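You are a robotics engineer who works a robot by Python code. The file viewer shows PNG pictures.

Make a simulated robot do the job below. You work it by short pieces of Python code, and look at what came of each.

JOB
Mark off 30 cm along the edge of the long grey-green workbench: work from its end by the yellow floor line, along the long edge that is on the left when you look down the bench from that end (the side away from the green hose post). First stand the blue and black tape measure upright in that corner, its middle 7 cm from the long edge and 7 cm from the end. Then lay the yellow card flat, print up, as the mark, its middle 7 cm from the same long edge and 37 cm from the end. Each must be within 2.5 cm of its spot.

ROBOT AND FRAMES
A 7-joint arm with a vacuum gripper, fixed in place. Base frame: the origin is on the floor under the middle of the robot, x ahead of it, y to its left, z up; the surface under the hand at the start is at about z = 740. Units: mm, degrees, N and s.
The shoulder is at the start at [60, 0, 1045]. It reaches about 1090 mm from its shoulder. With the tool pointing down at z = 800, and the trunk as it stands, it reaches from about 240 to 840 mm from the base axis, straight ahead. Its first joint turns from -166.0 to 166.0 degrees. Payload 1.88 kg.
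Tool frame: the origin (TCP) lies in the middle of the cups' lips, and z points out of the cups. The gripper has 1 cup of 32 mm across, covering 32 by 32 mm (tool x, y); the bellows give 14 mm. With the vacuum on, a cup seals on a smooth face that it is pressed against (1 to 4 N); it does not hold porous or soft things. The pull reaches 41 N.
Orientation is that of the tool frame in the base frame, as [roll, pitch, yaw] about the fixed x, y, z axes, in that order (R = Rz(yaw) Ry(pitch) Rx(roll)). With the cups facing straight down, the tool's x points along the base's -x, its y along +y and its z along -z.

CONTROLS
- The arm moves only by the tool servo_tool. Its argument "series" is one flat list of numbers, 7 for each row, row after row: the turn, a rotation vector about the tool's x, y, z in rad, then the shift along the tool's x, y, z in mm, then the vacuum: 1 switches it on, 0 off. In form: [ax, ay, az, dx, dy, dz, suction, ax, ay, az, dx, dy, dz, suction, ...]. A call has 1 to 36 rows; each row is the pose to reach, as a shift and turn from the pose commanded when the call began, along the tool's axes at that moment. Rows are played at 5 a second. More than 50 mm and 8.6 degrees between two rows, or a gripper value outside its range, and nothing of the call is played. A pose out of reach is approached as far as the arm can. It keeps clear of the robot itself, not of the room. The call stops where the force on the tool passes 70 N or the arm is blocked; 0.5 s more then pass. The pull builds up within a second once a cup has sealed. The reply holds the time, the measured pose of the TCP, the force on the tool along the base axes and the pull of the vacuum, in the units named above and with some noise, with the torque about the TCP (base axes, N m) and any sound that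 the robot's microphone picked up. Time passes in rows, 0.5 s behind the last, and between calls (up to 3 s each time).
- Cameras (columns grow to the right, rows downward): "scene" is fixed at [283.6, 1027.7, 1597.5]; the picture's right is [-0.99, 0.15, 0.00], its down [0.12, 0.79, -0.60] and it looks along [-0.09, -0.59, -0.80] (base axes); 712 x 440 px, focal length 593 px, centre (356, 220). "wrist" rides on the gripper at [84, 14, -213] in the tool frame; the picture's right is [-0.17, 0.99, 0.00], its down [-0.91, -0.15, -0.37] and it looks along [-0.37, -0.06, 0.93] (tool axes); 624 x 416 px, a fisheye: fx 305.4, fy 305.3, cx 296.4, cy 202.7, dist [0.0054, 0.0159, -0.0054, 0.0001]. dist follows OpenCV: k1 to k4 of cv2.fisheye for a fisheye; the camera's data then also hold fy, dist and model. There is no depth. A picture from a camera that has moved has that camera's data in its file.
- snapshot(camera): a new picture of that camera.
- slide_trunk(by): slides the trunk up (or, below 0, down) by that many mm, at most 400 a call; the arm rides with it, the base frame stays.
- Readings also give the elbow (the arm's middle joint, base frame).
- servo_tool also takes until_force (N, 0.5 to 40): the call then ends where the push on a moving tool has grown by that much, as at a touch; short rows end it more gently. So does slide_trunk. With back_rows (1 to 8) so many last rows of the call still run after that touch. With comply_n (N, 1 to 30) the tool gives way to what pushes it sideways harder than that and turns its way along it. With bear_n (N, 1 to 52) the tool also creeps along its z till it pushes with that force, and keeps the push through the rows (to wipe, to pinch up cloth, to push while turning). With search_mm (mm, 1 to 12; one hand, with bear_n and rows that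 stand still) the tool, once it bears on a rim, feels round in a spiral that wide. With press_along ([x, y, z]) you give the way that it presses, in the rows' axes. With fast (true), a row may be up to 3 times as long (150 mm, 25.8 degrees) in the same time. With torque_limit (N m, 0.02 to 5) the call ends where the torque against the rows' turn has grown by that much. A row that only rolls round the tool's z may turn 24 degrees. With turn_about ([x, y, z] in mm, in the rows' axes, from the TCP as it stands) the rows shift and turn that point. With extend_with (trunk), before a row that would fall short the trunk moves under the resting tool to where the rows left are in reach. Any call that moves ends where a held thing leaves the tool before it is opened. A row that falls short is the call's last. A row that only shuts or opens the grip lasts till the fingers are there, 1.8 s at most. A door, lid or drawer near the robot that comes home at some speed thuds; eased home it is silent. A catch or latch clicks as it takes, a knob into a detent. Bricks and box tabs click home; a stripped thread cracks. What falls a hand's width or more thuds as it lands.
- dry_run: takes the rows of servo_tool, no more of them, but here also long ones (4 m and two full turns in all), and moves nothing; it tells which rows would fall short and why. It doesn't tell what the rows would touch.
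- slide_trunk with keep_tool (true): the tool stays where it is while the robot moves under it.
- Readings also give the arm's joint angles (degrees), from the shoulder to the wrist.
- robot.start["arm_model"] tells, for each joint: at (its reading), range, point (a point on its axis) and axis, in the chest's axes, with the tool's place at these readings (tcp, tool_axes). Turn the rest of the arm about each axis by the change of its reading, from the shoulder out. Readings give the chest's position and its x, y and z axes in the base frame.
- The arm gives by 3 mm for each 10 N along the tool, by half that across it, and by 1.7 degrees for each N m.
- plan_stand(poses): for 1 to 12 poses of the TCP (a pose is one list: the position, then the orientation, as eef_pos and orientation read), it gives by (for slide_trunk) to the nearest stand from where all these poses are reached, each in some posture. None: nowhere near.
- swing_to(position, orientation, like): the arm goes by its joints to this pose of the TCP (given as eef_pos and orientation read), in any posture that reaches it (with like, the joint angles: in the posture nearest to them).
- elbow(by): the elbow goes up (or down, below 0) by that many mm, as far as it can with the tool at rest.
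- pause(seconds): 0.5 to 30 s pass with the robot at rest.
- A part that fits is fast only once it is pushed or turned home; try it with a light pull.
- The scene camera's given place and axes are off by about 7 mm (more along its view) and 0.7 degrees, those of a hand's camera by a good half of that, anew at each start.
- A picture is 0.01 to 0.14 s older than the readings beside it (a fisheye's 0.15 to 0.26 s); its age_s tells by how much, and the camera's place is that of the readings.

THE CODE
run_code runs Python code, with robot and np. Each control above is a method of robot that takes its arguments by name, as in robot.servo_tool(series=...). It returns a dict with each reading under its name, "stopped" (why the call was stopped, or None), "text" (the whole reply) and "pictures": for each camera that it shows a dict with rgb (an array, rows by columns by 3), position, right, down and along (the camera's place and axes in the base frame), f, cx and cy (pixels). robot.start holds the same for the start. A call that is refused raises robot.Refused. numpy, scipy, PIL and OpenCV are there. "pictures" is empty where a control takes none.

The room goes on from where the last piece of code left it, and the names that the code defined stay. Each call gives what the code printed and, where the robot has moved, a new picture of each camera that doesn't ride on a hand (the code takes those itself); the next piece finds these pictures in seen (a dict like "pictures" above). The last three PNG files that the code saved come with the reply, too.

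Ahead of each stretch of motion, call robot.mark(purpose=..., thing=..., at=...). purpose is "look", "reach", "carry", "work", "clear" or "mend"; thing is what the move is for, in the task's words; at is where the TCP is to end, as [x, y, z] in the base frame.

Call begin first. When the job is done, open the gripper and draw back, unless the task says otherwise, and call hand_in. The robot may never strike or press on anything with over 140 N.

Request:
begin()

```text
The code runs in /workdir/runs/start0.
time_s: 0.0
eef_pos: [212.9, 460.6, 964.7]
orientation: [-179.9, 0.0, -179.9]
wrist_force: [-0.5, 0.4, 0.9]
moment: [-0.02, 0.02, 0.01]
pull: 0.0
joint angles: [-71.7, 0.0, 26.3, 89.7, -21.2, 75.5, 50.6]
elbow: [100.1, 117.1, 1402.1]
trunk travel left (down, up): [-488.0, 102.0]
chest position: [-0.2, 2.3, 1043.9]
chest axes: [[1.0, 0.0, 0.0002], [0.0, 1.0, -0.0011], [-0.0002, 0.0011, 1.0]]
at 0 s; pictures: scene
```

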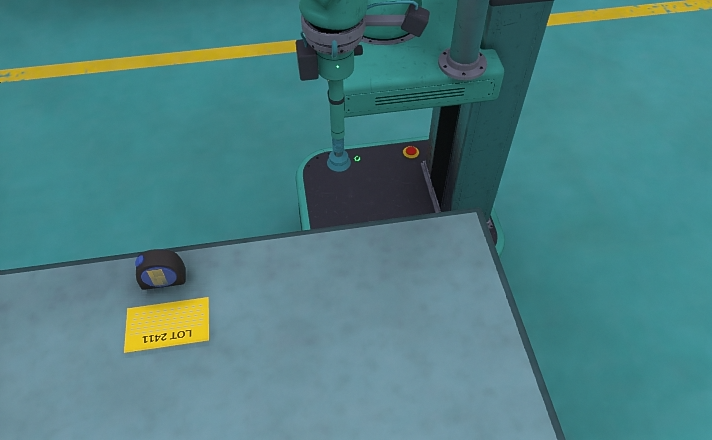

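```python
from PIL import Image
print(robot.start.keys())
print(robot.start['arm_model'])
s=robot.snapshot(camera='scene'); w=robot.snapshot(camera='wrist')
print(s['text']); print(w['text'])
S0=s['pictures']['scene']; W0=w['pictures']['wrist']
for P in (S0,W0): print({k:v for k,v in P.items() if k!='rgb'})
Image.fromarray(S0['rgb']).resize((1424,880),Image.LANCZOS).save('s0.png')
Image.fromarray(W0['rgb']).resize((1248,832),Image.LANCZOS).save('w0.png')
```

```text
dict_keys(['stopped', 'text', 'time_s', 'eef_pos', 'orientation', 'wrist_force', 'moment', 'pull', 'joint angles', 'elbow', 'trunk travel left (down, up)', 'chest position', 'chest axes', 'pictures', 'arm_model'])
{'at': [-71.71, -0.02, 26.32, 89.7, -21.15, 75.46, 50.55], 'range': [[-164.0, 164.0], [-84.0, 118.0], [-26.0, 95.0], [2.0, 147.0], [-164.0, 164.0], [-164.0, 164.0], [-172.0, 172.0]], 'point': [[60.1, -0.9, -172.4], [60.2, -1.1, 0.6], [60.2, -1.4, 198.8], [98.9, 115.5, 359.2], [138.9, 236.4, 341.2], [212.2, 458.5, 227.4], [212.2, 458.5, 157.4]], 'axis': [[-0.0002, 0.0011, -1.0], [-0.9495, 0.3139, 0.0005], [-0.9495, 0.3139, 0.0005], [-0.9495, 0.3139, 0.0005], [0.282, 0.8538, -0.4375], [-0.6687, 0.5508, -0.4994], [-0.0002, 0.0011, -1.0]], 'slides': [False, False, False, False, False, False, False], 'tcp': [212.2, 458.8, -78.6], 'tool_axes': [[-1.0, 0.0001, 0.0002], [0.0, 1.0, 0.0011], [-0.0002, 0.0011, -1.0]]}
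taken
taken
{'position': array([ 283.6, 1027.7, 1597.5]), 'right': array([-0.9887,  0.1499,  0.    ]), 'down': array([ 0.12  ,  0.7915, -0.5993]), 'along': array([-0.0899, -0.5925, -0.8005]), 'f': 593.3, 'cx': 356.0, 'cy': 220.0, 'age_s': 0.045}
{'position': array([ 126.7,  475. , 1177.4]), 'right': array([ 0.1654,  0.9862, -0.0019]), 'down': array([ 0.9139, -0.1527,  0.3762]), 'along': array([ 0.3707, -0.0639, -0.9266]), 'f': 305.4, 'cx': 296.4, 'cy': 202.7, 'fy': 305.3, 'dist': array([ 0.0054,  0.0159, -0.0054,  0.0001]), 'model': 'fisheye', 'age_s': 0.197}
at 0 s; pictures: s0.png, w0.png
```

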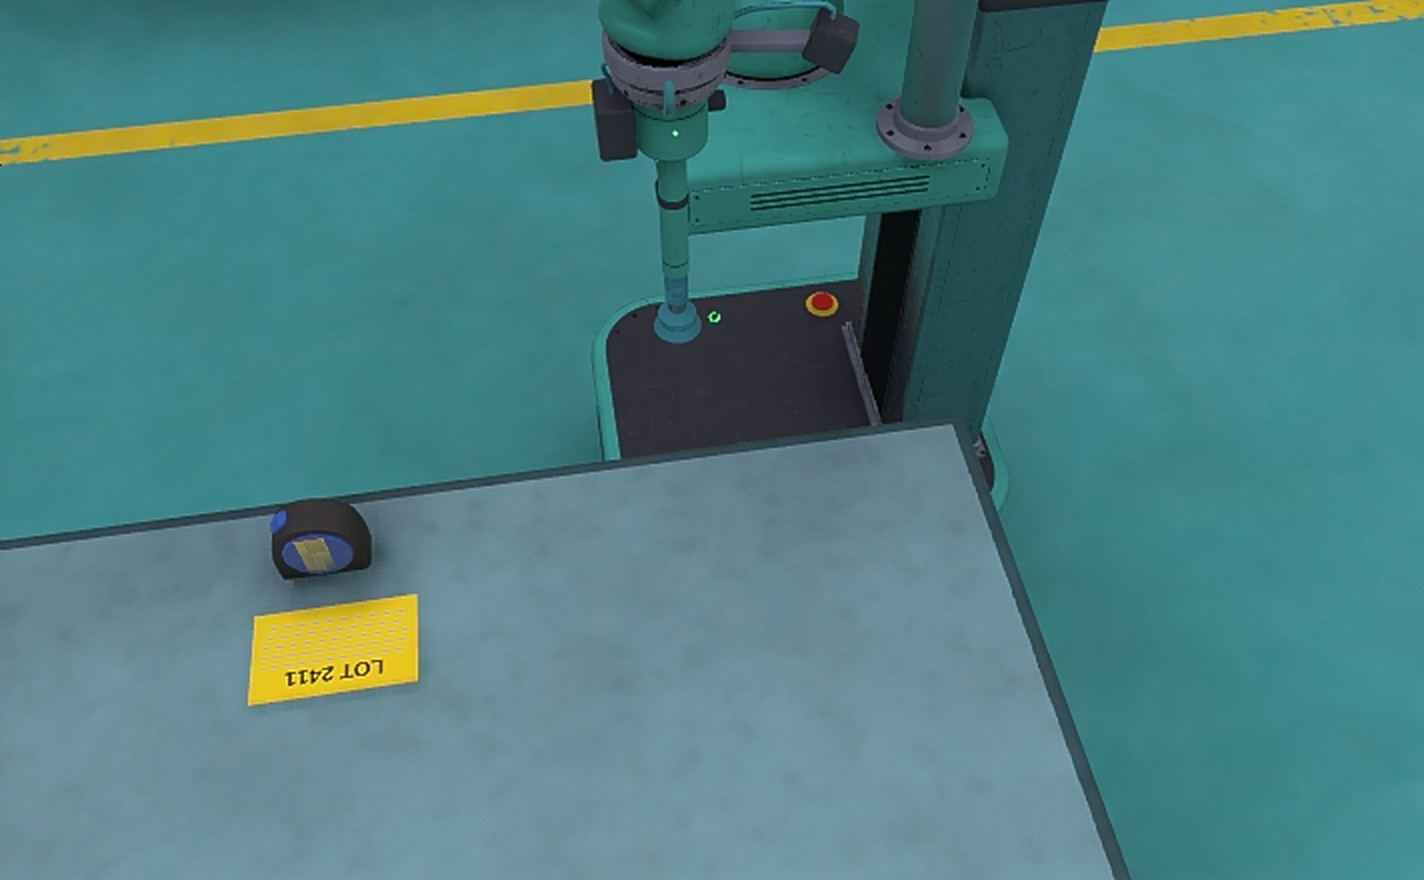

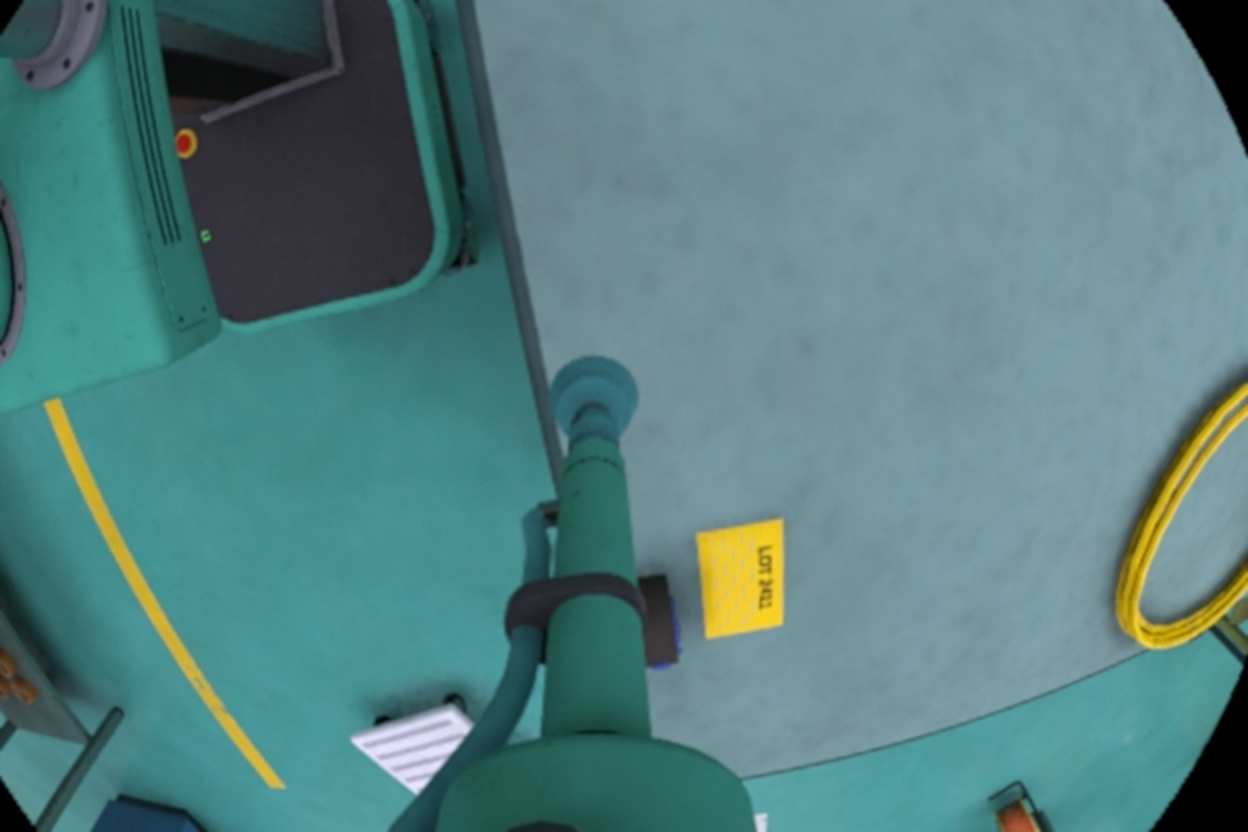

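```python
import cv2
from scipy.spatial.transform import Rotation as Rot
def ray(P,u,v):
    if P.get('model')=='fisheye':
        K=np.array([[P['f'],0,P['cx']],[0,P['fy'],P['cy']],[0,0,1.]])
        x=(u-P['cx'])/P['f']; y=(v-P['cy'])/P['fy']; td=np.hypot(x,y); t=td; k=P['dist']
        for i in range(30): t=td/(1+k[0]*t**2+k[1]*t**4+k[2]*t**6+k[3]*t**8)
        c=np.array([np.sin(t)*x/max(td,1e-9),np.sin(t)*y/max(td,1e-9),np.cos(t)])
    else:
        c=np.array([(u-P['cx'])/P['f'],(v-P['cy'])/P['f'],1.])
    d=c[0]*np.array(P['right'])+c[1]*np.array(P['down'])+c[2]*np.array(P['along'])
    return d/np.linalg.norm(d)
def hit(P,u,v,z):
    d=ray(P,u,v); o=np.array(P['position']); return o+d*(z-o[2])/d[2]
def proj(P,X):
    X=np.asarray(X,float)-np.array(P['position'])
    a=X@np.array(P['right']); b=X@np.array(P['down']); c=X@np.array(P['along'])
    if P.get('model')=='fisheye':
        r=np.hypot(a,b); t=np.arctan2(r,c); k=P['dist']; td=t*(1+k[0]*t**2+k[1]*t**4+k[2]*t**6+k[3]*t**8)
        return np.stack([P['cx']+P['f']*td*a/np.maximum(r,1e-9),P['cy']+P['fy']*td*b/np.maximum(r,1e-9)],-1)
    return np.stack([P['cx']+P['f']*a/c,P['cy']+P['f']*b/c],-1)
def tri(obs):
    A=np.zeros((3,3));b=np.zeros(3)
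    for P,u,v in obs:
        d=ray(P,u,v);M=np.eye(3)-np.outer(d,d);A+=M;b+=M@np.array(P['position'])
    X=np.linalg.solve(A,b)
    return X,[np.round(proj(P,X)-[u,v],1) for P,u,v in obs]
def ortho(P,x0,x1,y0,y1,z,sc=1.):
    xs=np.arange(x0,x1,1/sc); ys=np.arange(y1,y0,-1/sc)
    G=np.stack(list(np.meshgrid(xs,ys))+[np.full((len(ys),len(xs)),z)],-1)
    uv=proj(P,G).astype(np.float32)
    return cv2.remap(P['rgb'],uv[...,0],uv[...,1],cv2.INTER_CUBIC)
def crop(P,u0,v0,u1,v1,k,name):
    Image.fromarray(P['rgb'][v0:v1,u0:u1]).resize(((u1-u0)*k,(v1-v0)*k),Image.BICUBIC).save(name)
np.set_printoptions(precision=1,suppress=True)
h=lambda a:(a[0]/2-.25,a[1]/2-.25)
sc=[(254,616),(417,594),(419,681),(248,706)]; wc=[(706,639),(697,533),(783,518),(783,626)]
for a,b in zip(sc,wc): print(hit(S0,*h(a),740),hit(W0,*h(b),740),tri([(S0,*h(a)),(W0,*h(b))]))
for a in [(963,416),(0,540),(1133,878),(283,579),(370,568)]: print(a,hit(S0,*h(a),740))
for a in [(458,0),(548,450),(745,778),(1140,652)]: print(a,hit(W0,*h(a),740))
crop(S0,115,235,225,360,8,'c1.png')
Image.fromarray(ortho(W0,-400,1400,0,2000,740,.5)).save('o1.png')
crop(W0,300,250,410,350,8,'c2.png')
```

```text
[582.5 513.3 740. ] [563.9 513.2 740. ] (array([582.1, 511.3, 728.2]), [array([2.5, 2.3]), array([-1.2,  2.4])])
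[451.4 512.6 740. ] [433.7 513.8 740. ] (array([448.2, 511.5, 729.3]), [array([3.3, 2.4]), array([-1.5,  3.4])])
[450.1 591.3 740. ] [433.4 591.  740. ] (array([446.6, 591. , 730.6]), [array([3.4, 2.1]), array([-1.3,  3.2])])
[580.9 592.7 740. ] [564.9 591.3 740. ] (array([580.1, 591.8, 730.4]), [array([2.5, 2. ]), array([-1. ,  2.1])])
(963, 416) [-44.  399.7 740. ]
(0, 540) [801.5 406.7 740. ]
(1133, 878) [-48.9 819.9 740. ]
(283, 579) [561.4 481.6 740. ]
(370, 568) [490.2 481.7 740. ]
(458, 0) [-15.6 402.3 740. ]
(548, 450) [333.3 402.8 740. ]
(745, 778) [835.3 550.2 740. ]
(1140, 652) [ 830.4 1188.6  740. ]
at 0 s; pictures: c1.png, o1.png, c2.png
```

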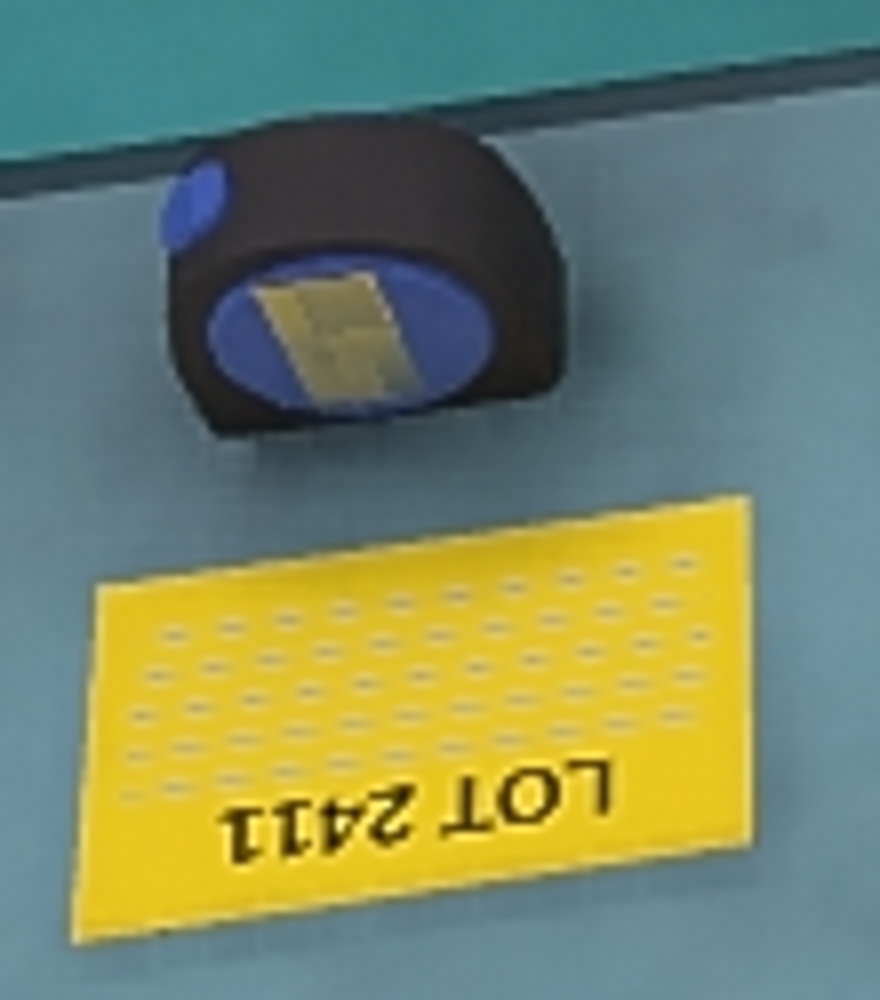

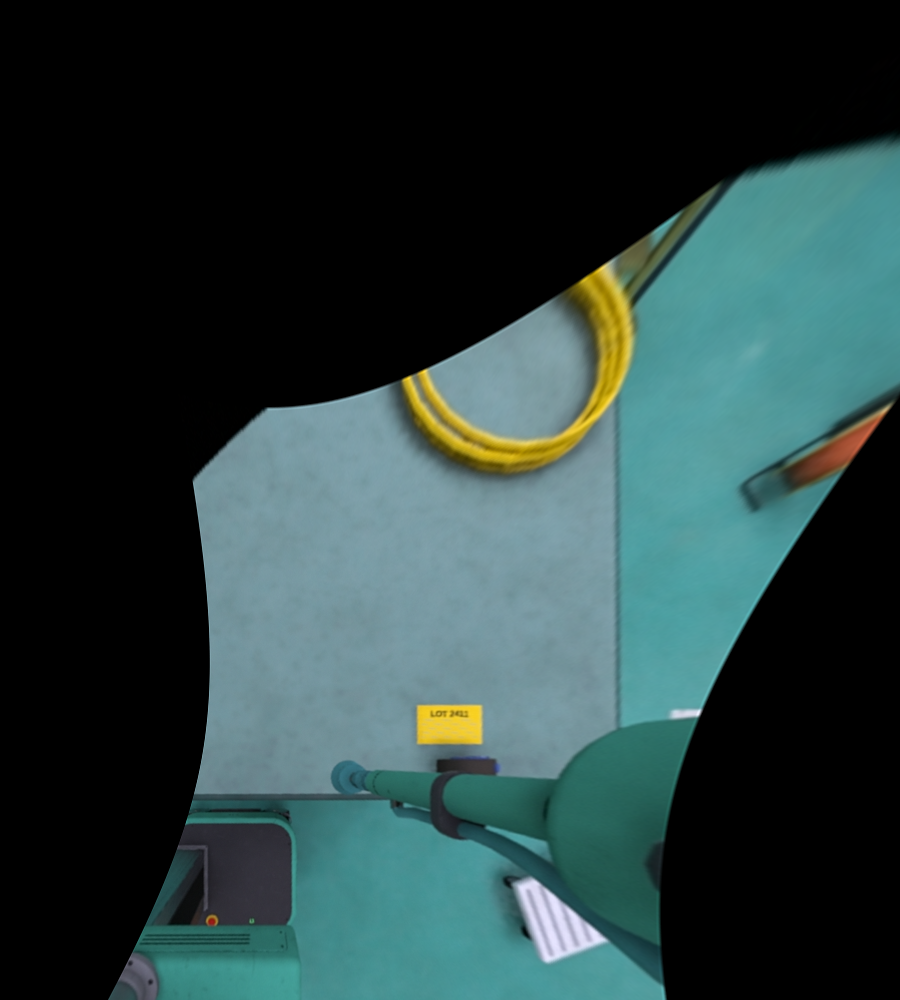

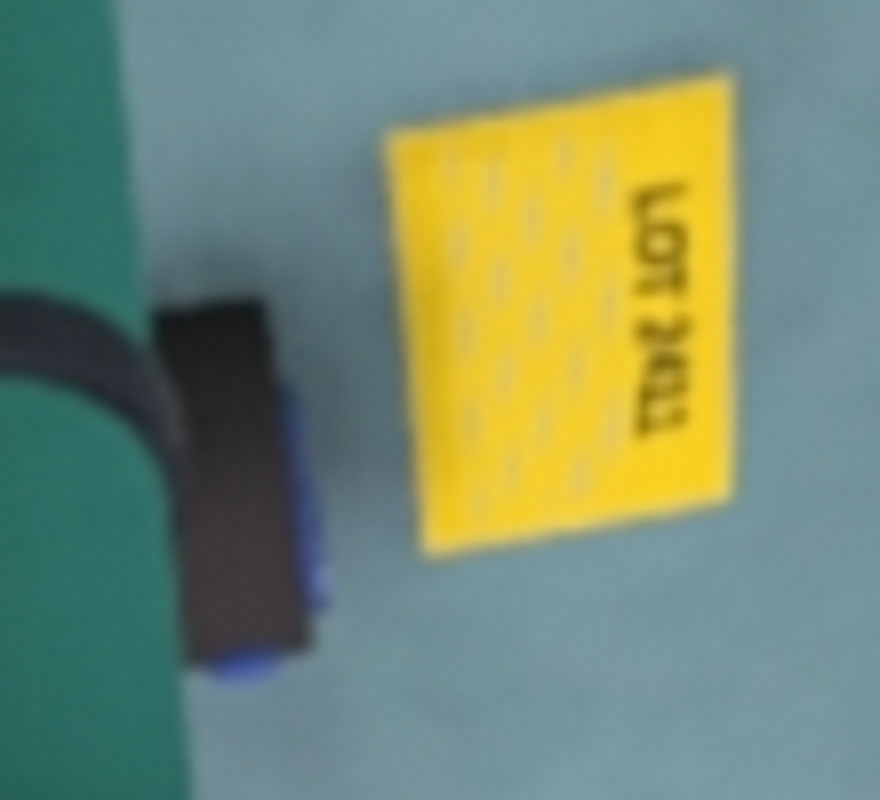

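```python
p0=np.array(robot.start['eef_pos'])
def overlay(P,pts,box,k,name,cols=None):
    u0,v0,u1,v1=box
    im=np.array(Image.fromarray(P['rgb'][v0:v1,u0:u1]).resize(((u1-u0)*k,(v1-v0)*k),Image.BICUBIC))
    for q in proj(P,np.array(pts)):
        cv2.circle(im,(int(round((q[0]-u0+.5)*k)),int(round((q[1]-v0+.5)*k))),2,(255,0,0),-1)
    Image.fromarray(im).save(name)
t=np.linspace(0,2*np.pi,40)
overlay(W0,[p0+[16*np.cos(a),16*np.sin(a),0] for a in t]+[p0+[0,0,z] for z in range(0,180,10)],(240,160,360,400),4,'c1.png')
overlay(S0,[p0+[16*np.cos(a),16*np.sin(a),0] for a in t]+[p0+[0,0,z] for z in range(0,220,10)],(280,0,440,190),5,'c2.png')
crop(S0,440,190,520,270,10,'c3.png')
D=[180,0,180]
for poses in ([[510,464,810]+D,[510,464,900]+D,[22,470,810]+D,[505,552,738]+D],[[510,464,810]+D,[510,464,900]+D,[22,470,810]+D,[505,552,738]+D,[22,772,735]+D,[22,772,880]+D]):
    print(robot.plan_stand(poses=poses))
```

```text
{'stopped': None, 'text': 'by: 0.0', 'by': 0.0, 'pictures': {}}
{'stopped': None, 'text': 'by: None', 'by': None, 'pictures': {}}
at 0 s; pictures: scene, c1.png, c2.png, c3.png
```

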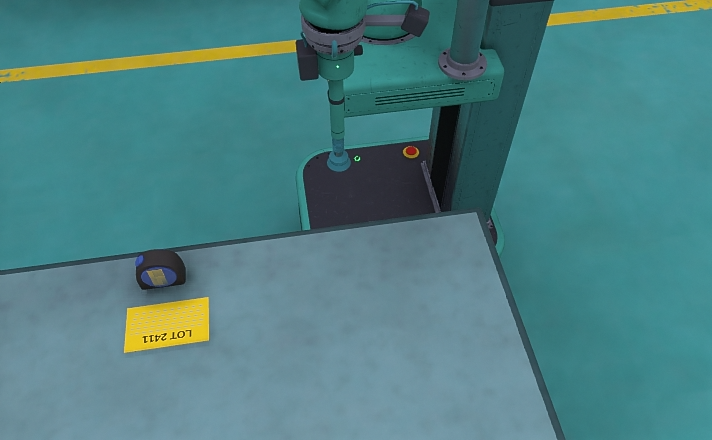

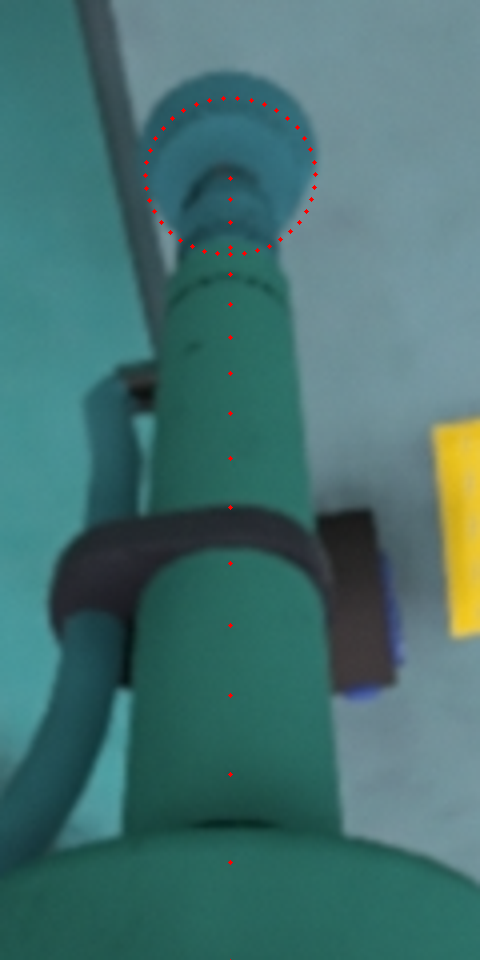

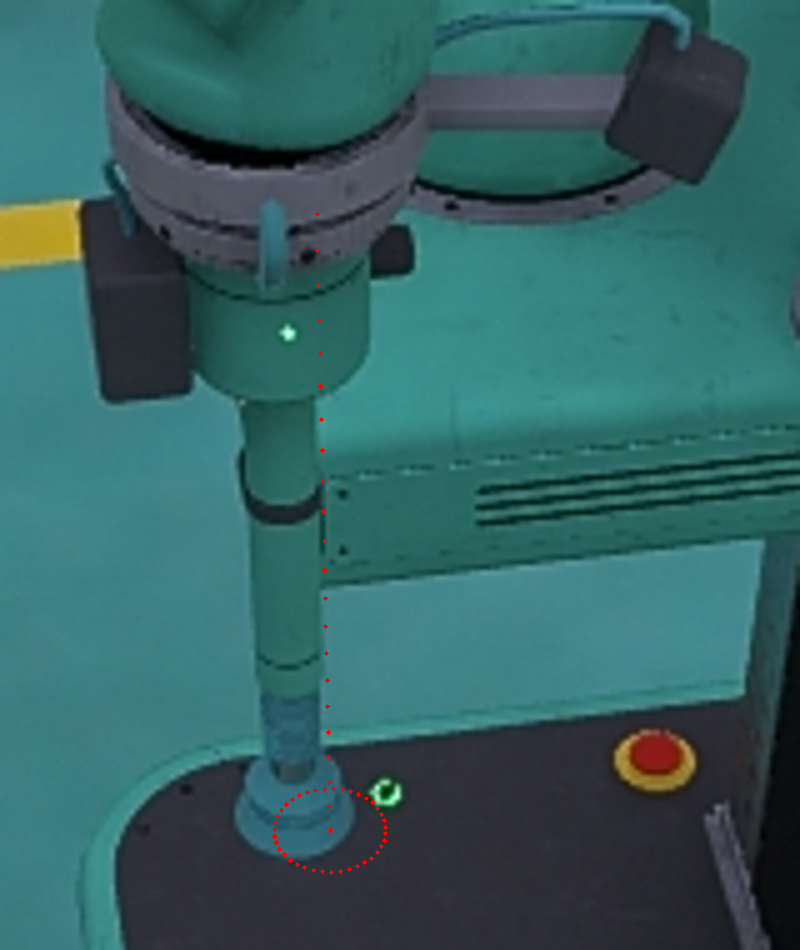

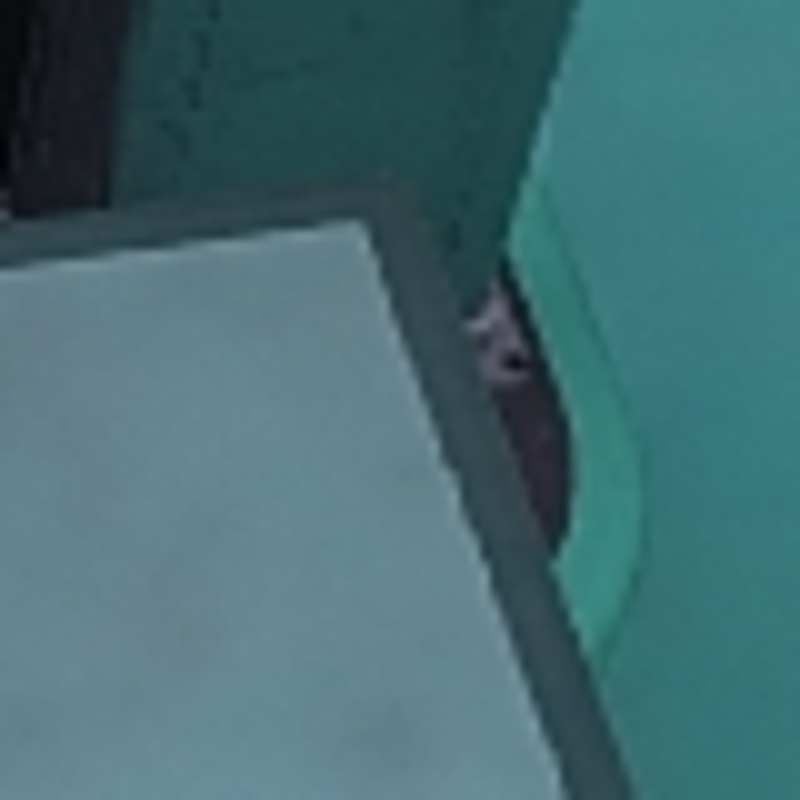

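```python
for y in (755,765,775,785):
    for z in (735,770,820,880):
        print(y,z,[robot.plan_stand(poses=[[12,y,z,180,0,yaw]])['by'] for yaw in (180,-135,-90,90)])
```

```text
755 735 [None, None, None, None]
755 770 [None, None, None, None]
755 820 [None, None, None, None]
755 880 [None, None, None, None]
765 735 [None, None, None, None]
765 770 [None, None, None, None]
765 820 [None, None, None, None]
765 880 [None, None, None, None]
775 735 [None, None, None, None]
775 770 [None, None, None, None]
775 820 [None, None, None, None]
775 880 [None, None, None, None]
785 735 [None, None, None, None]
785 770 [None, None, None, None]
785 820 [None, None, None, None]
785 880 [None, None, None, None]
at 0 s; pictures: scene
```

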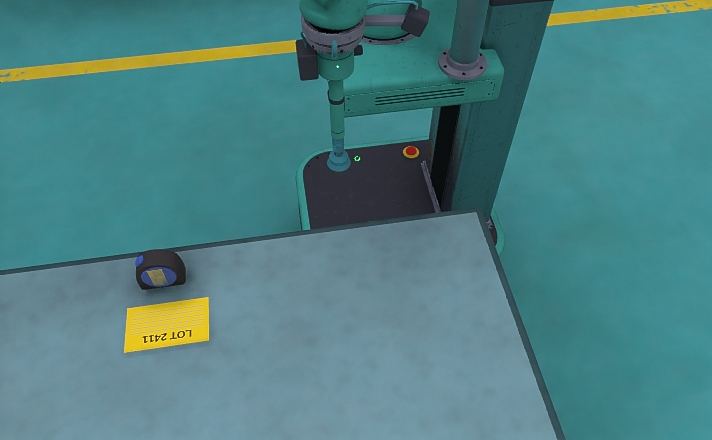

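```python
for y in (600,650,680,700,720,730,740,750):
    print(y,[robot.plan_stand(poses=[[12,y,z,180,0,180]])['by'] for z in (735,800,880)])
Rd=Rot.from_euler('xyz',[180,0,180],degrees=True)
cmd_p=p0.copy(); cmd_R=Rot.from_euler('xyz',robot.start['orientation'],degrees=True)
def row(p,R,vac):
    return list((cmd_R.inv()*R).as_rotvec())+list(cmd_R.inv().apply(np.array(p,float)-cmd_p))+[vac]
for y in (720,740,755,770,780):
    r=robot.dry_run(series=row([12,y-100,800],Rd,0)+row([12,y,780],Rd,0)+row([12,y,738],Rd,0))
    print(y,r['text'])
```

```text
600 [0.0, 0.0, 0.0]
650 [0.0, 0.0, 100.0]
680 [0.0, 0.0, 100.0]
700 [0.0, 0.0, 100.0]
720 [0.0, 0.0, 100.0]
730 [0.0, 0.0, 100.0]
740 [0.0, 0.0, 100.0]
750 [None, None, None]
720 every row is in reach
740 every row is in reach
755 every row is in reach
770 every row is in reach
780 every row is in reach
at 0 s; pictures: scene
```

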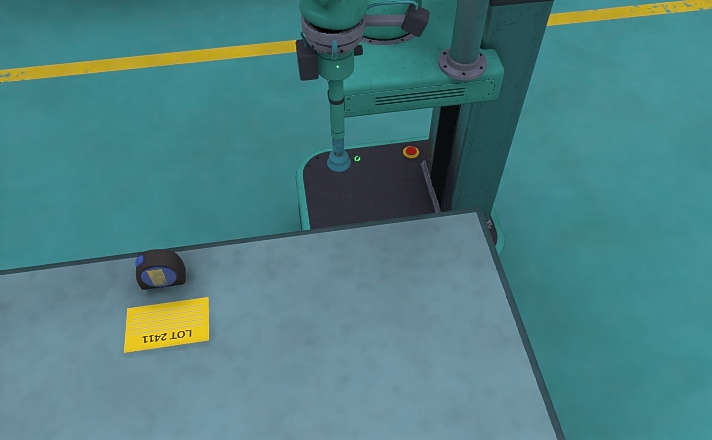

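```python
from scipy.interpolate import CubicSpline
def path(pts,step=42,rad=40):
    P=[cmd_p.copy()]+[np.array(p,float) for p in pts]
    Q=[P[0]]
    for i in range(1,len(P)-1):
        a=P[i-1]-P[i]; b=P[i+1]-P[i]; la=np.linalg.norm(a); lb=np.linalg.norm(b)
        A=P[i]+a/la*min(rad,la*.5); B=P[i]+b/lb*min(rad,lb*.5)
        for t in np.linspace(0,1,15): Q.append((1-t)**2*A+2*t*(1-t)*P[i]+t*t*B)
    Q.append(P[-1]); Q=np.array(Q)
    s=np.r_[0,np.cumsum(np.linalg.norm(np.diff(Q,axis=0),axis=1))]
    n=int(max(2,np.ceil(s[-1]*1.5/step))); t=np.arange(1,n+1)/n; u=3*t*t-2*t**3
    return np.stack([np.interp(u*s[-1],s,Q[:,k]) for k in range(3)],1),u
def go(pts,vac,R=None,step=42,rad=40,dry=False,**kw):
    global cmd_p,cmd_R,last
    R=Rd if R is None else R
    X,u=path(pts,step,rad); rv=(cmd_R.inv()*R).as_rotvec()
    ser=[]
    for x,uu in zip(X,u): ser+=row(x,cmd_R*Rot.from_rotvec(rv*uu),vac)
    ser=[float(v) for v in ser]
    if dry: return robot.dry_run(series=ser)['text']
    r=robot.servo_tool(series=ser,**kw); last=r
    if r['stopped']: cmd_p=np.array(r['eef_pos'],float); cmd_R=R
    else: cmd_p=X[-1].copy(); cmd_R=R
    print(r['text']); return r
views=[dict(P=W0,p=p0,R=Rot.from_euler('xyz',robot.start['orientation'],degrees=True))]
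def look(name='w.png'):
    P=robot.snapshot(camera='wrist')['pictures']['wrist']
    views.append(dict(P=P,p=np.array(last['eef_pos']),R=Rot.from_euler('xyz',last['orientation'],degrees=True)))
    Image.fromarray(P['rgb']).resize((1248,832),Image.LANCZOS).save(name); return P
print(go([[512,467,880]],0,dry=True))
robot.mark(purpose='reach',thing='blue and black tape measure',at=[512,467,810])
r=go([[512,467,880]],0)
W1=look('w1.png'); S1=robot.snapshot(camera='scene')['pictures']['scene']; p1=np.array(r['eef_pos'])
crop(S1,90,170,230,360,6,'c1.png'); crop(W1,240,90,440,250,6,'c2.png')
```

```text
every row is in reach
time_s: 3.5
eef_pos: [511.3, 466.3, 879.6]
orientation: [-179.9, 0.0, -179.9]
wrist_force: [0.2, 0.2, 0.4]
moment: [0.01, -0.02, 0.01]
pull: 0.0
joint angles: [-45.9, 31.4, 20.0, 62.8, -22.0, 77.8, 23.9]
elbow: [255.5, 205.7, 1308.5]
joints allow a turn about the tool's z of: [150.0, -190.0]
trunk travel left (down, up): [-488.0, 102.0]
chest position: [0.2, 1.3, 1045.1]
chest axes: [[1.0, 0.0, -0.0005], [0.0, 1.0, -0.0012], [0.0005, 0.0012, 1.0]]
at 4 s; pictures: scene, w1.png, c1.png, c2.png
```

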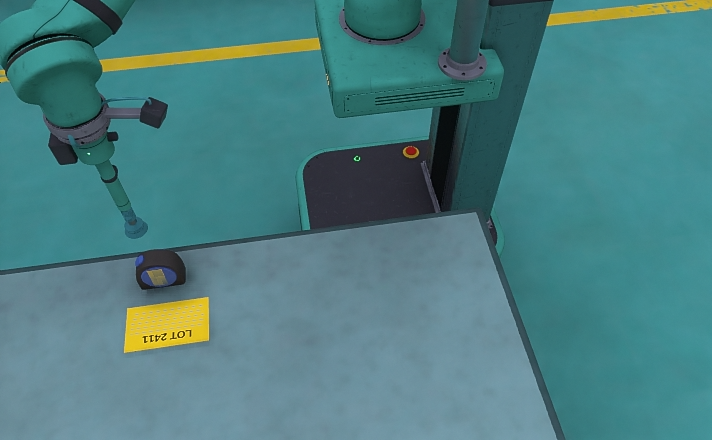

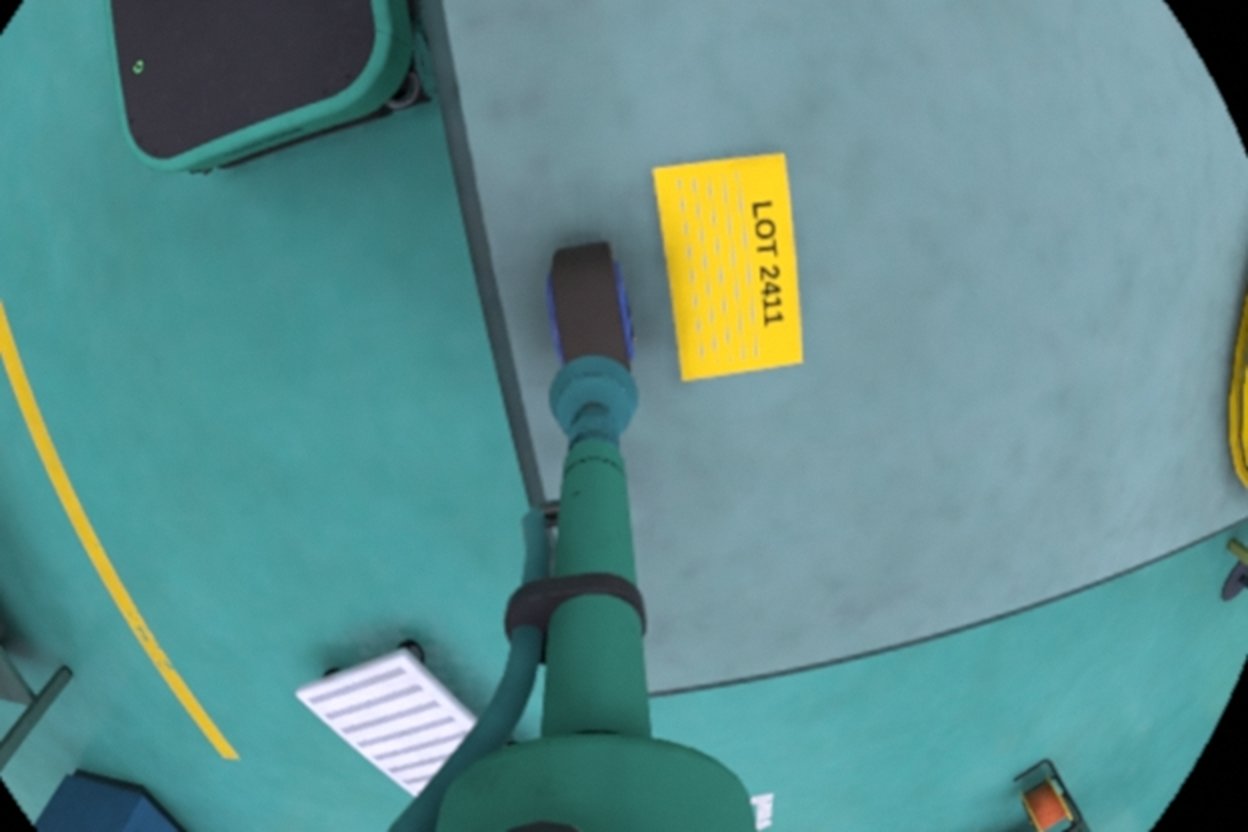

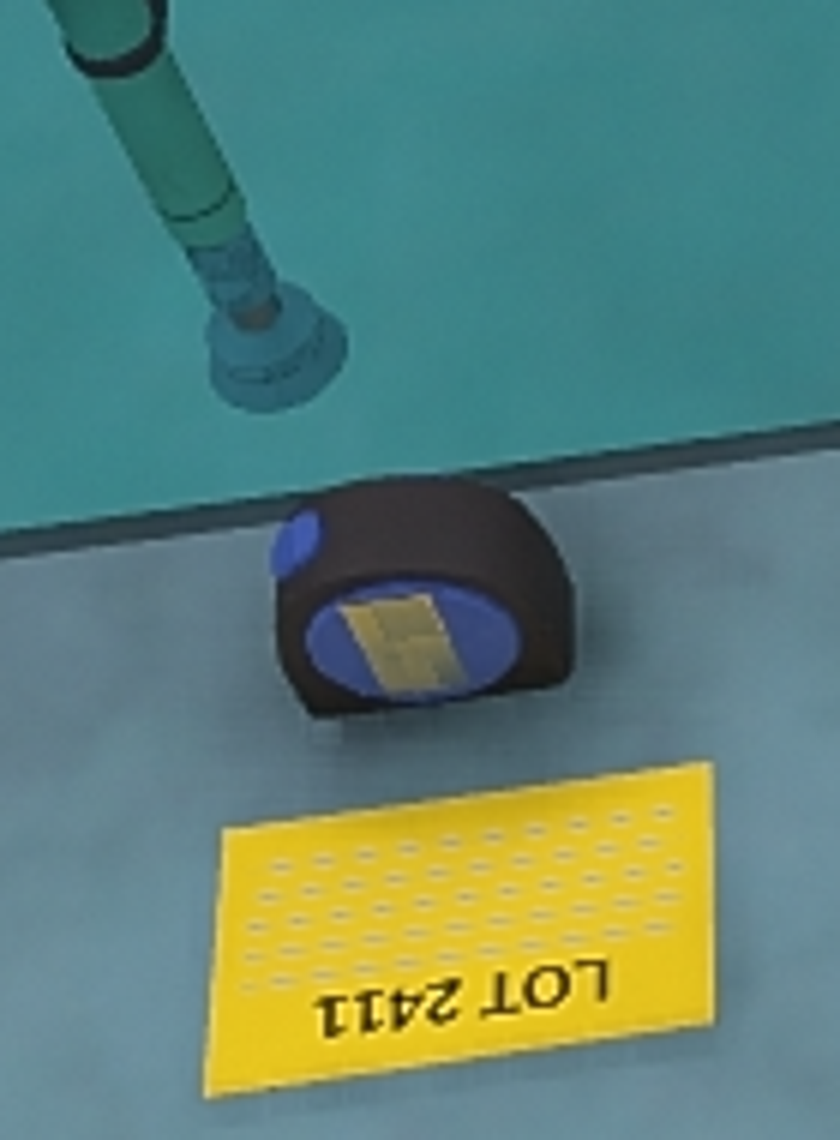

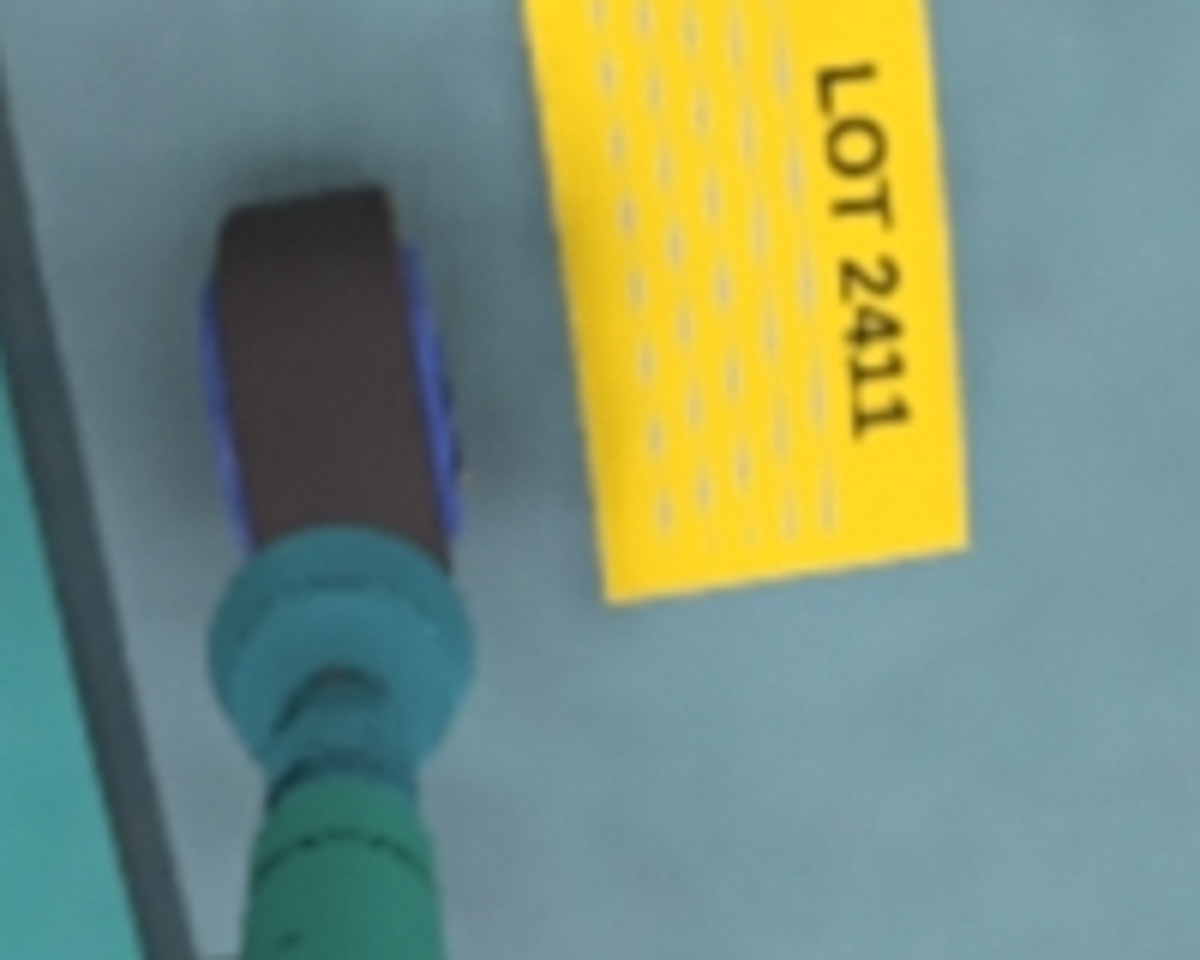

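```python
from scipy.optimize import least_squares
from scipy.ndimage import map_coordinates, gaussian_filter
def edge_pts(P,A,B,chan,n=30,w=4,lo=.1,hi=.9,sign=0):
    # subpixel edge points near the projected 3D segment A-B
    A=np.array(A,float);B=np.array(B,float); out=[]
    for t in np.linspace(lo,hi,n):
        q=proj(P,A+(B-A)*t); d=proj(P,A+(B-A)*(t+1e-3))-q; d/=np.linalg.norm(d); nn=np.array([-d[1],d[0]])
        s=np.arange(-w,w+.01,.1); pts=q+s[:,None]*nn
        if pts.min()<1 or pts[:,0].max()>chan.shape[1]-2 or pts[:,1].max()>chan.shape[0]-2: continue
        v=map_coordinates(chan,[pts[:,1],pts[:,0]],order=3); g=np.gradient(v); g=np.abs(g) if sign==0 else g*sign
        i=np.argmax(g); out.append(pts[i])
    return np.array(out)
def yel(P): a=P['rgb'].astype(float); return gaussian_filter(a[...,0]*.6+a[...,1]*.4,.7)
def gray(P): return gaussian_filter(P['rgb'].astype(float).mean(2),.7)
def card_px(P,guess,z=740):
    C=[hit(P,*g,z) for g in guess]; L=[]; ch=yel(P)
    for i in range(4):
        e=np.array([hit(P,*q,z)[:2] for q in edge_pts(P,C[i],C[(i+1)%4],ch,w=2.5)])
        m=e.mean(0); d=np.linalg.svd(e-m)[2][1]; L.append((d,d@m))
    return np.array([proj(P,list(np.linalg.solve([L[i-1][0],L[i][0]],[L[i-1][1],L[i][1]]))+[z]) for i in range(4)])
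cS=card_px(S0,[h(a) for a in sc]); cW0=card_px(W0,[h(a) for a in wc]); cW1=card_px(W1,[h(a) for a in [(682,381),(653,169),(784,153),(803,363)]])
print(cS,cW0,cW1)
def corr(P,x):
    Q=dict(P); M=np.array([P['right'],P['down'],P['along']]).T
    Q['position']=np.array(P['position'])+M@x[:3]; M2=M@Rot.from_rotvec(np.radians(x[3:6])).as_matrix()
    Q['right'],Q['down'],Q['along']=M2.T; return Q
cz=lambda x,y,u0,v0,k:np.array([u0+x/k-.5,v0+y/k-.5])
# cup lip outline points
lipS0=[cz(*a,280,0,5) for a in [(236,815),(250,843),(293,858),(335,843),(353,812)]]
lipS1=[cz(*a,90,170,6) for a in [(209,378),(228,404),(265,413),(315,395),(343,365),(347,342)]]
lipW=[cz(*a,240,90,6) for a in [(208,650),(240,568),(340,524),(440,565),(474,650)]]
lipobs=[(S0,'s',p0,lipS0),(S1,'s',p1,lipS1),(W1,'w',p1,lipW)]
cardobs=[(S0,'s',cS),(W0,'w',cW0),(W1,'w',cW1)]
def inner(P,a,b,**k): return edge_pts(P,hit(P,*h(a),740),hit(P,*h(b),740),gray(P),n=12,w=2,lo=0,hi=1,**k)
endobs=[(S0,'s',inner(S0,(10,549),(260,517))),(S0,'s',inner(S0,(400,498),(945,425))),(W0,'w',inner(W0,(476,10),(549,385))),(W1,'w',inner(W1,(444,10),(545,490)))]
leftobs=[(S0,'s',inner(S0,(957,432),(1115,870)))]
def res(x,zfix=None):
    xs,xw,z=x[:6],x[6:12],x[12]; C=np.c_[x[13:21].reshape(4,2),np.full(4,z+1)]; r=[]
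    f=lambda P,k:corr(P,xs if k=='s' else xw)
    for P,k,c in cardobs: r+=list((proj(f(P,k),C)-c).ravel()/.4)
    for P,k,p,l in lipobs:
        Q=f(P,k); r+=[(np.linalg.norm(hit(Q,*q,p[2])-p)-16.3)/(1. if k=='s' else .6) for q in l]
    for P,k,e in endobs:
        Q=f(P,k); H=np.array([hit(Q,*q,z) for q in e]); r+=list((H[:,1]-x[21]-x[22]*H[:,0]/1000)/1.5)
    for P,k,e in leftobs:
        Q=f(P,k); H=np.array([hit(Q,*q,z) for q in e]); r+=list((H[:,0]-x[23]+x[22]*(H[:,1]-400)/1000)/1.5)
    r+=list(xs/[5,5,9,.5,.5,.5])+list(xw/[3,3,5,.3,.3,.3])+[(z-740)/8 if zfix is None else (z-zfix)/.7]
    return np.array(r)
x0=np.r_[np.zeros(12),740,np.array([hit(W1,*q,740)[:2] for q in cW1]).ravel(),410,0,-45]
sol=least_squares(res,x0,loss='soft_l1'); X=sol.x
np.set_printoptions(precision=2,suppress=True)
print(X); print(np.sqrt(np.diag(np.linalg.inv(sol.jac.T@sol.jac)))); print(res(X))
Sc=corr(S1,X[:6]); Wc=corr(W1,X[6:12])
for z in (800,810):
  print(z,[hit(Wc,*cz(*a,240,90,6),z) for a in [(249,530),(447,530),(232,400),(424,390)]])
print([hit(Wc,*cz(*a,240,90,6),X[12]+3) for a in [(228,210),(386,186)]])
print([hit(Sc,*cz(*a,90,170,6),X[12]) for a in [(313,718),(562,686)]])
```

```text
[[126.9 307.8]
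 [208.4 296.4]
 [208.6 340. ]
 [123.3 352.5]] [[352.6 319. ]
 [347.7 266.5]
 [391.  258.7]
 [391.1 312. ]] [[340.7 190.3]
 [325.8  83.9]
 [391.9  76.1]
 [401.  181. ]]
[  3.36   1.52  25.11  -0.08   0.4    0.49   1.01   1.05   6.98  -0.22
  -0.08   0.12 739.03 563.59 511.44 435.99 511.57 436.12 588.28 563.69
 588.18 413.63   0.58 -35.82]
[3.78 3.36 3.02 0.23 0.26 0.09 0.91 0.81 1.97 0.14 0.21 0.17 1.99 0.8
 0.83 0.74 0.92 0.77 0.98 0.81 0.87 1.55 1.84 2.01]
[-0.19  0.15 -0.32  0.46  0.59  0.43  0.08  0.36  0.05 -0.34  0.06  0.11
 -0.07  1.03 -0.45  0.12 -0.18 -0.01 -0.33 -0.28 -0.16 -0.03  0.01 -0.03
 -0.64 -0.17  0.53  0.15  0.52  0.4   0.16 -0.08 -0.81 -0.36 -0.25 -0.21
 -0.02  0.19 -0.   -0.41  0.44  0.1   0.57  0.23  0.16  0.22  0.14  0.21
  0.13  0.19  0.26  0.04  0.25 -0.1   0.11  0.19 -0.16  0.06  0.28 -0.36
 -0.14 -0.06  0.16 -0.19  0.2   0.18  0.07  0.15  0.13  0.01  0.08  0.15
  0.03  0.11 -0.02 -0.45 -0.07 -0.05 -0.18 -0.23 -0.28 -0.27 -0.41 -0.31
 -0.39 -0.46 -0.37 -0.46 -0.44  0.01  0.08 -0.43 -0.01  0.17 -0.21  0.17
  0.01  0.36  0.1   0.14  0.67  0.3   2.79 -0.15  0.81  0.99  0.34  0.35
  1.4  -0.74 -0.26  0.39 -0.12]
800 [array([518.08, 449.6 , 800.  ]), array([523.49, 481.55, 800.  ]), array([496.08, 450.92, 800.  ]), array([499.62, 481.47, 800.  ])]
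810 [array([515.05, 450.67, 810.  ]), array([520.28, 481.51, 810.  ]), array([493.83, 451.95, 810.  ]), array([497.24, 481.43, 810.  ])]
[array([472.68, 450.97, 742.03]), array([473.23, 480.89, 742.03])]
[array([542.41, 479.83, 739.03]), array([476.17, 480.49, 739.03])]
at 4 s; pictures: none, as the robot has not moved
```

```python
imgs=[robot.snapshot(camera='scene')['pictures']['scene']['rgb'].astype(float) for i in range(4)]
av=np.mean(imgs,0)
xs=np.arange(455,565,1/8); zs=np.arange(830,730,-1/8)
Gx,Gz=np.meshgrid(xs,zs); G=np.stack([Gx,np.full_like(Gx,481.),Gz],-1)
uv=proj(Sc,G).astype(np.float32)
im=cv2.remap((255*(av/255)**.55).astype(np.uint8),uv[...,0],uv[...,1],cv2.INTER_CUBIC)
for x in range(460,565,10):
    cv2.line(im,((x-455)*8,0),((x-455)*8,20),(255,0,0),1); cv2.putText(im,str(x),((x-455)*8-15,35),0,.45,(255,0,0))
    for z in range(740,830,10): cv2.circle(im,((x-455)*8,(830-z)*8),1,(255,0,0),-1)
for z in range(740,830,10): cv2.putText(im,str(z),(0,(830-z)*8+4),0,.45,(255,0,0))
Image.fromarray(im).save('c1.png')
```

```text
at 4 s; pictures: c1.png
```

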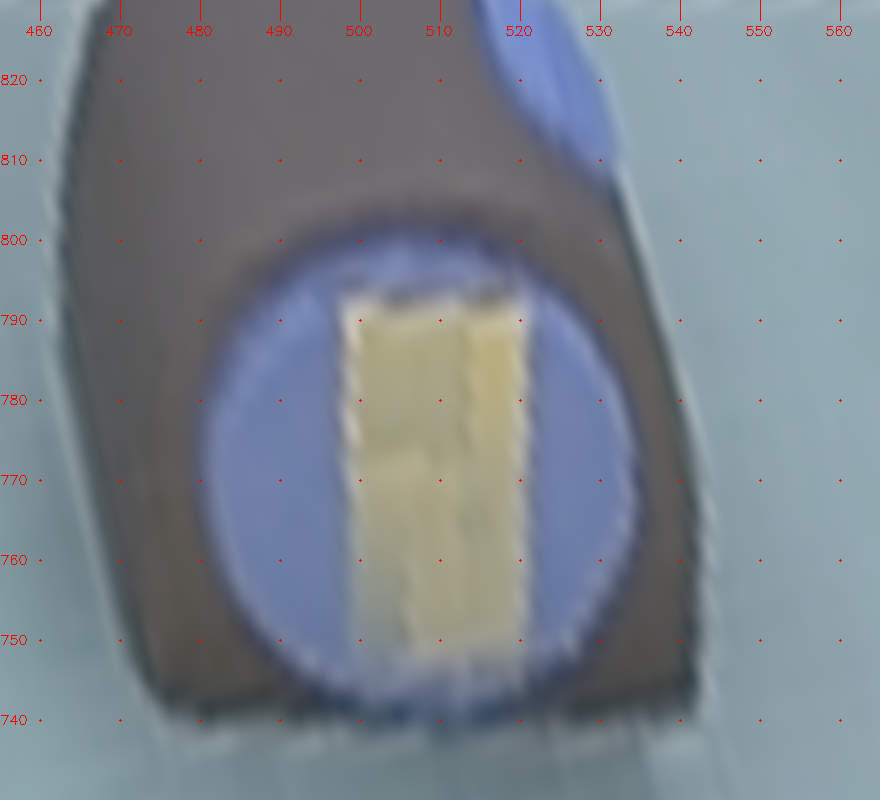

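```python
robot.mark(purpose='reach',thing='blue and black tape measure',at=[507,466,803])
r=go([[507.5,466.9,840],[507.5,466.9,818]],0)
r=go([[507.5,466.9,795]],1,step=4,until_force=3)
W2=look('w1.png')
```

```text
time_s: 4.6
eef_pos: [505.5, 466.1, 818.9]
orientation: [-179.9, 0.0, -179.9]
wrist_force: [-0.5, 0.6, 0.2]
moment: [0.01, 0.0, -0.03]
pull: 0.0
joint angles: [-46.3, 32.9, 23.7, 64.1, -19.2, 69.6, 27.1]
elbow: [264.2, 213.4, 1288.1]
joints allow a turn about the tool's z of: [140.0, -200.0]
trunk travel left (down, up): [-488.0, 102.0]
chest position: [0.3, 1.3, 1045.1]
chest axes: [[1.0, 0.0, -0.0005], [0.0, 1.0, -0.0013], [0.0005, 0.0013, 1.0]]
time_s: 6.9
eef_pos: [506.5, 466.8, 806.6]
orientation: [-179.9, 0.1, -179.9]
wrist_force: [0.2, -1.0, 1.0]
moment: [0.04, -0.03, -0.04]
pull: 40.5
joint angles: [-46.2, 33.9, 24.2, 63.7, -18.8, 68.4, 27.6]
elbow: [266.9, 215.8, 1283.7]
joints allow a turn about the tool's z of: [140.0, -200.0]
trunk travel left (down, up): [-488.0, 102.0]
chest position: [-1.3, 0.2, 1044.8]
chest axes: [[1.0, 0.0, 0.0007], [0.0, 1.0, -0.0003], [-0.0007, 0.0003, 1.0]]
stopped in row 7: the force on the tool changed by as much as was asked; the commanded pose now lies on the row's line, as far along as the tool got
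at 7 s; pictures: scene, w1.png
```

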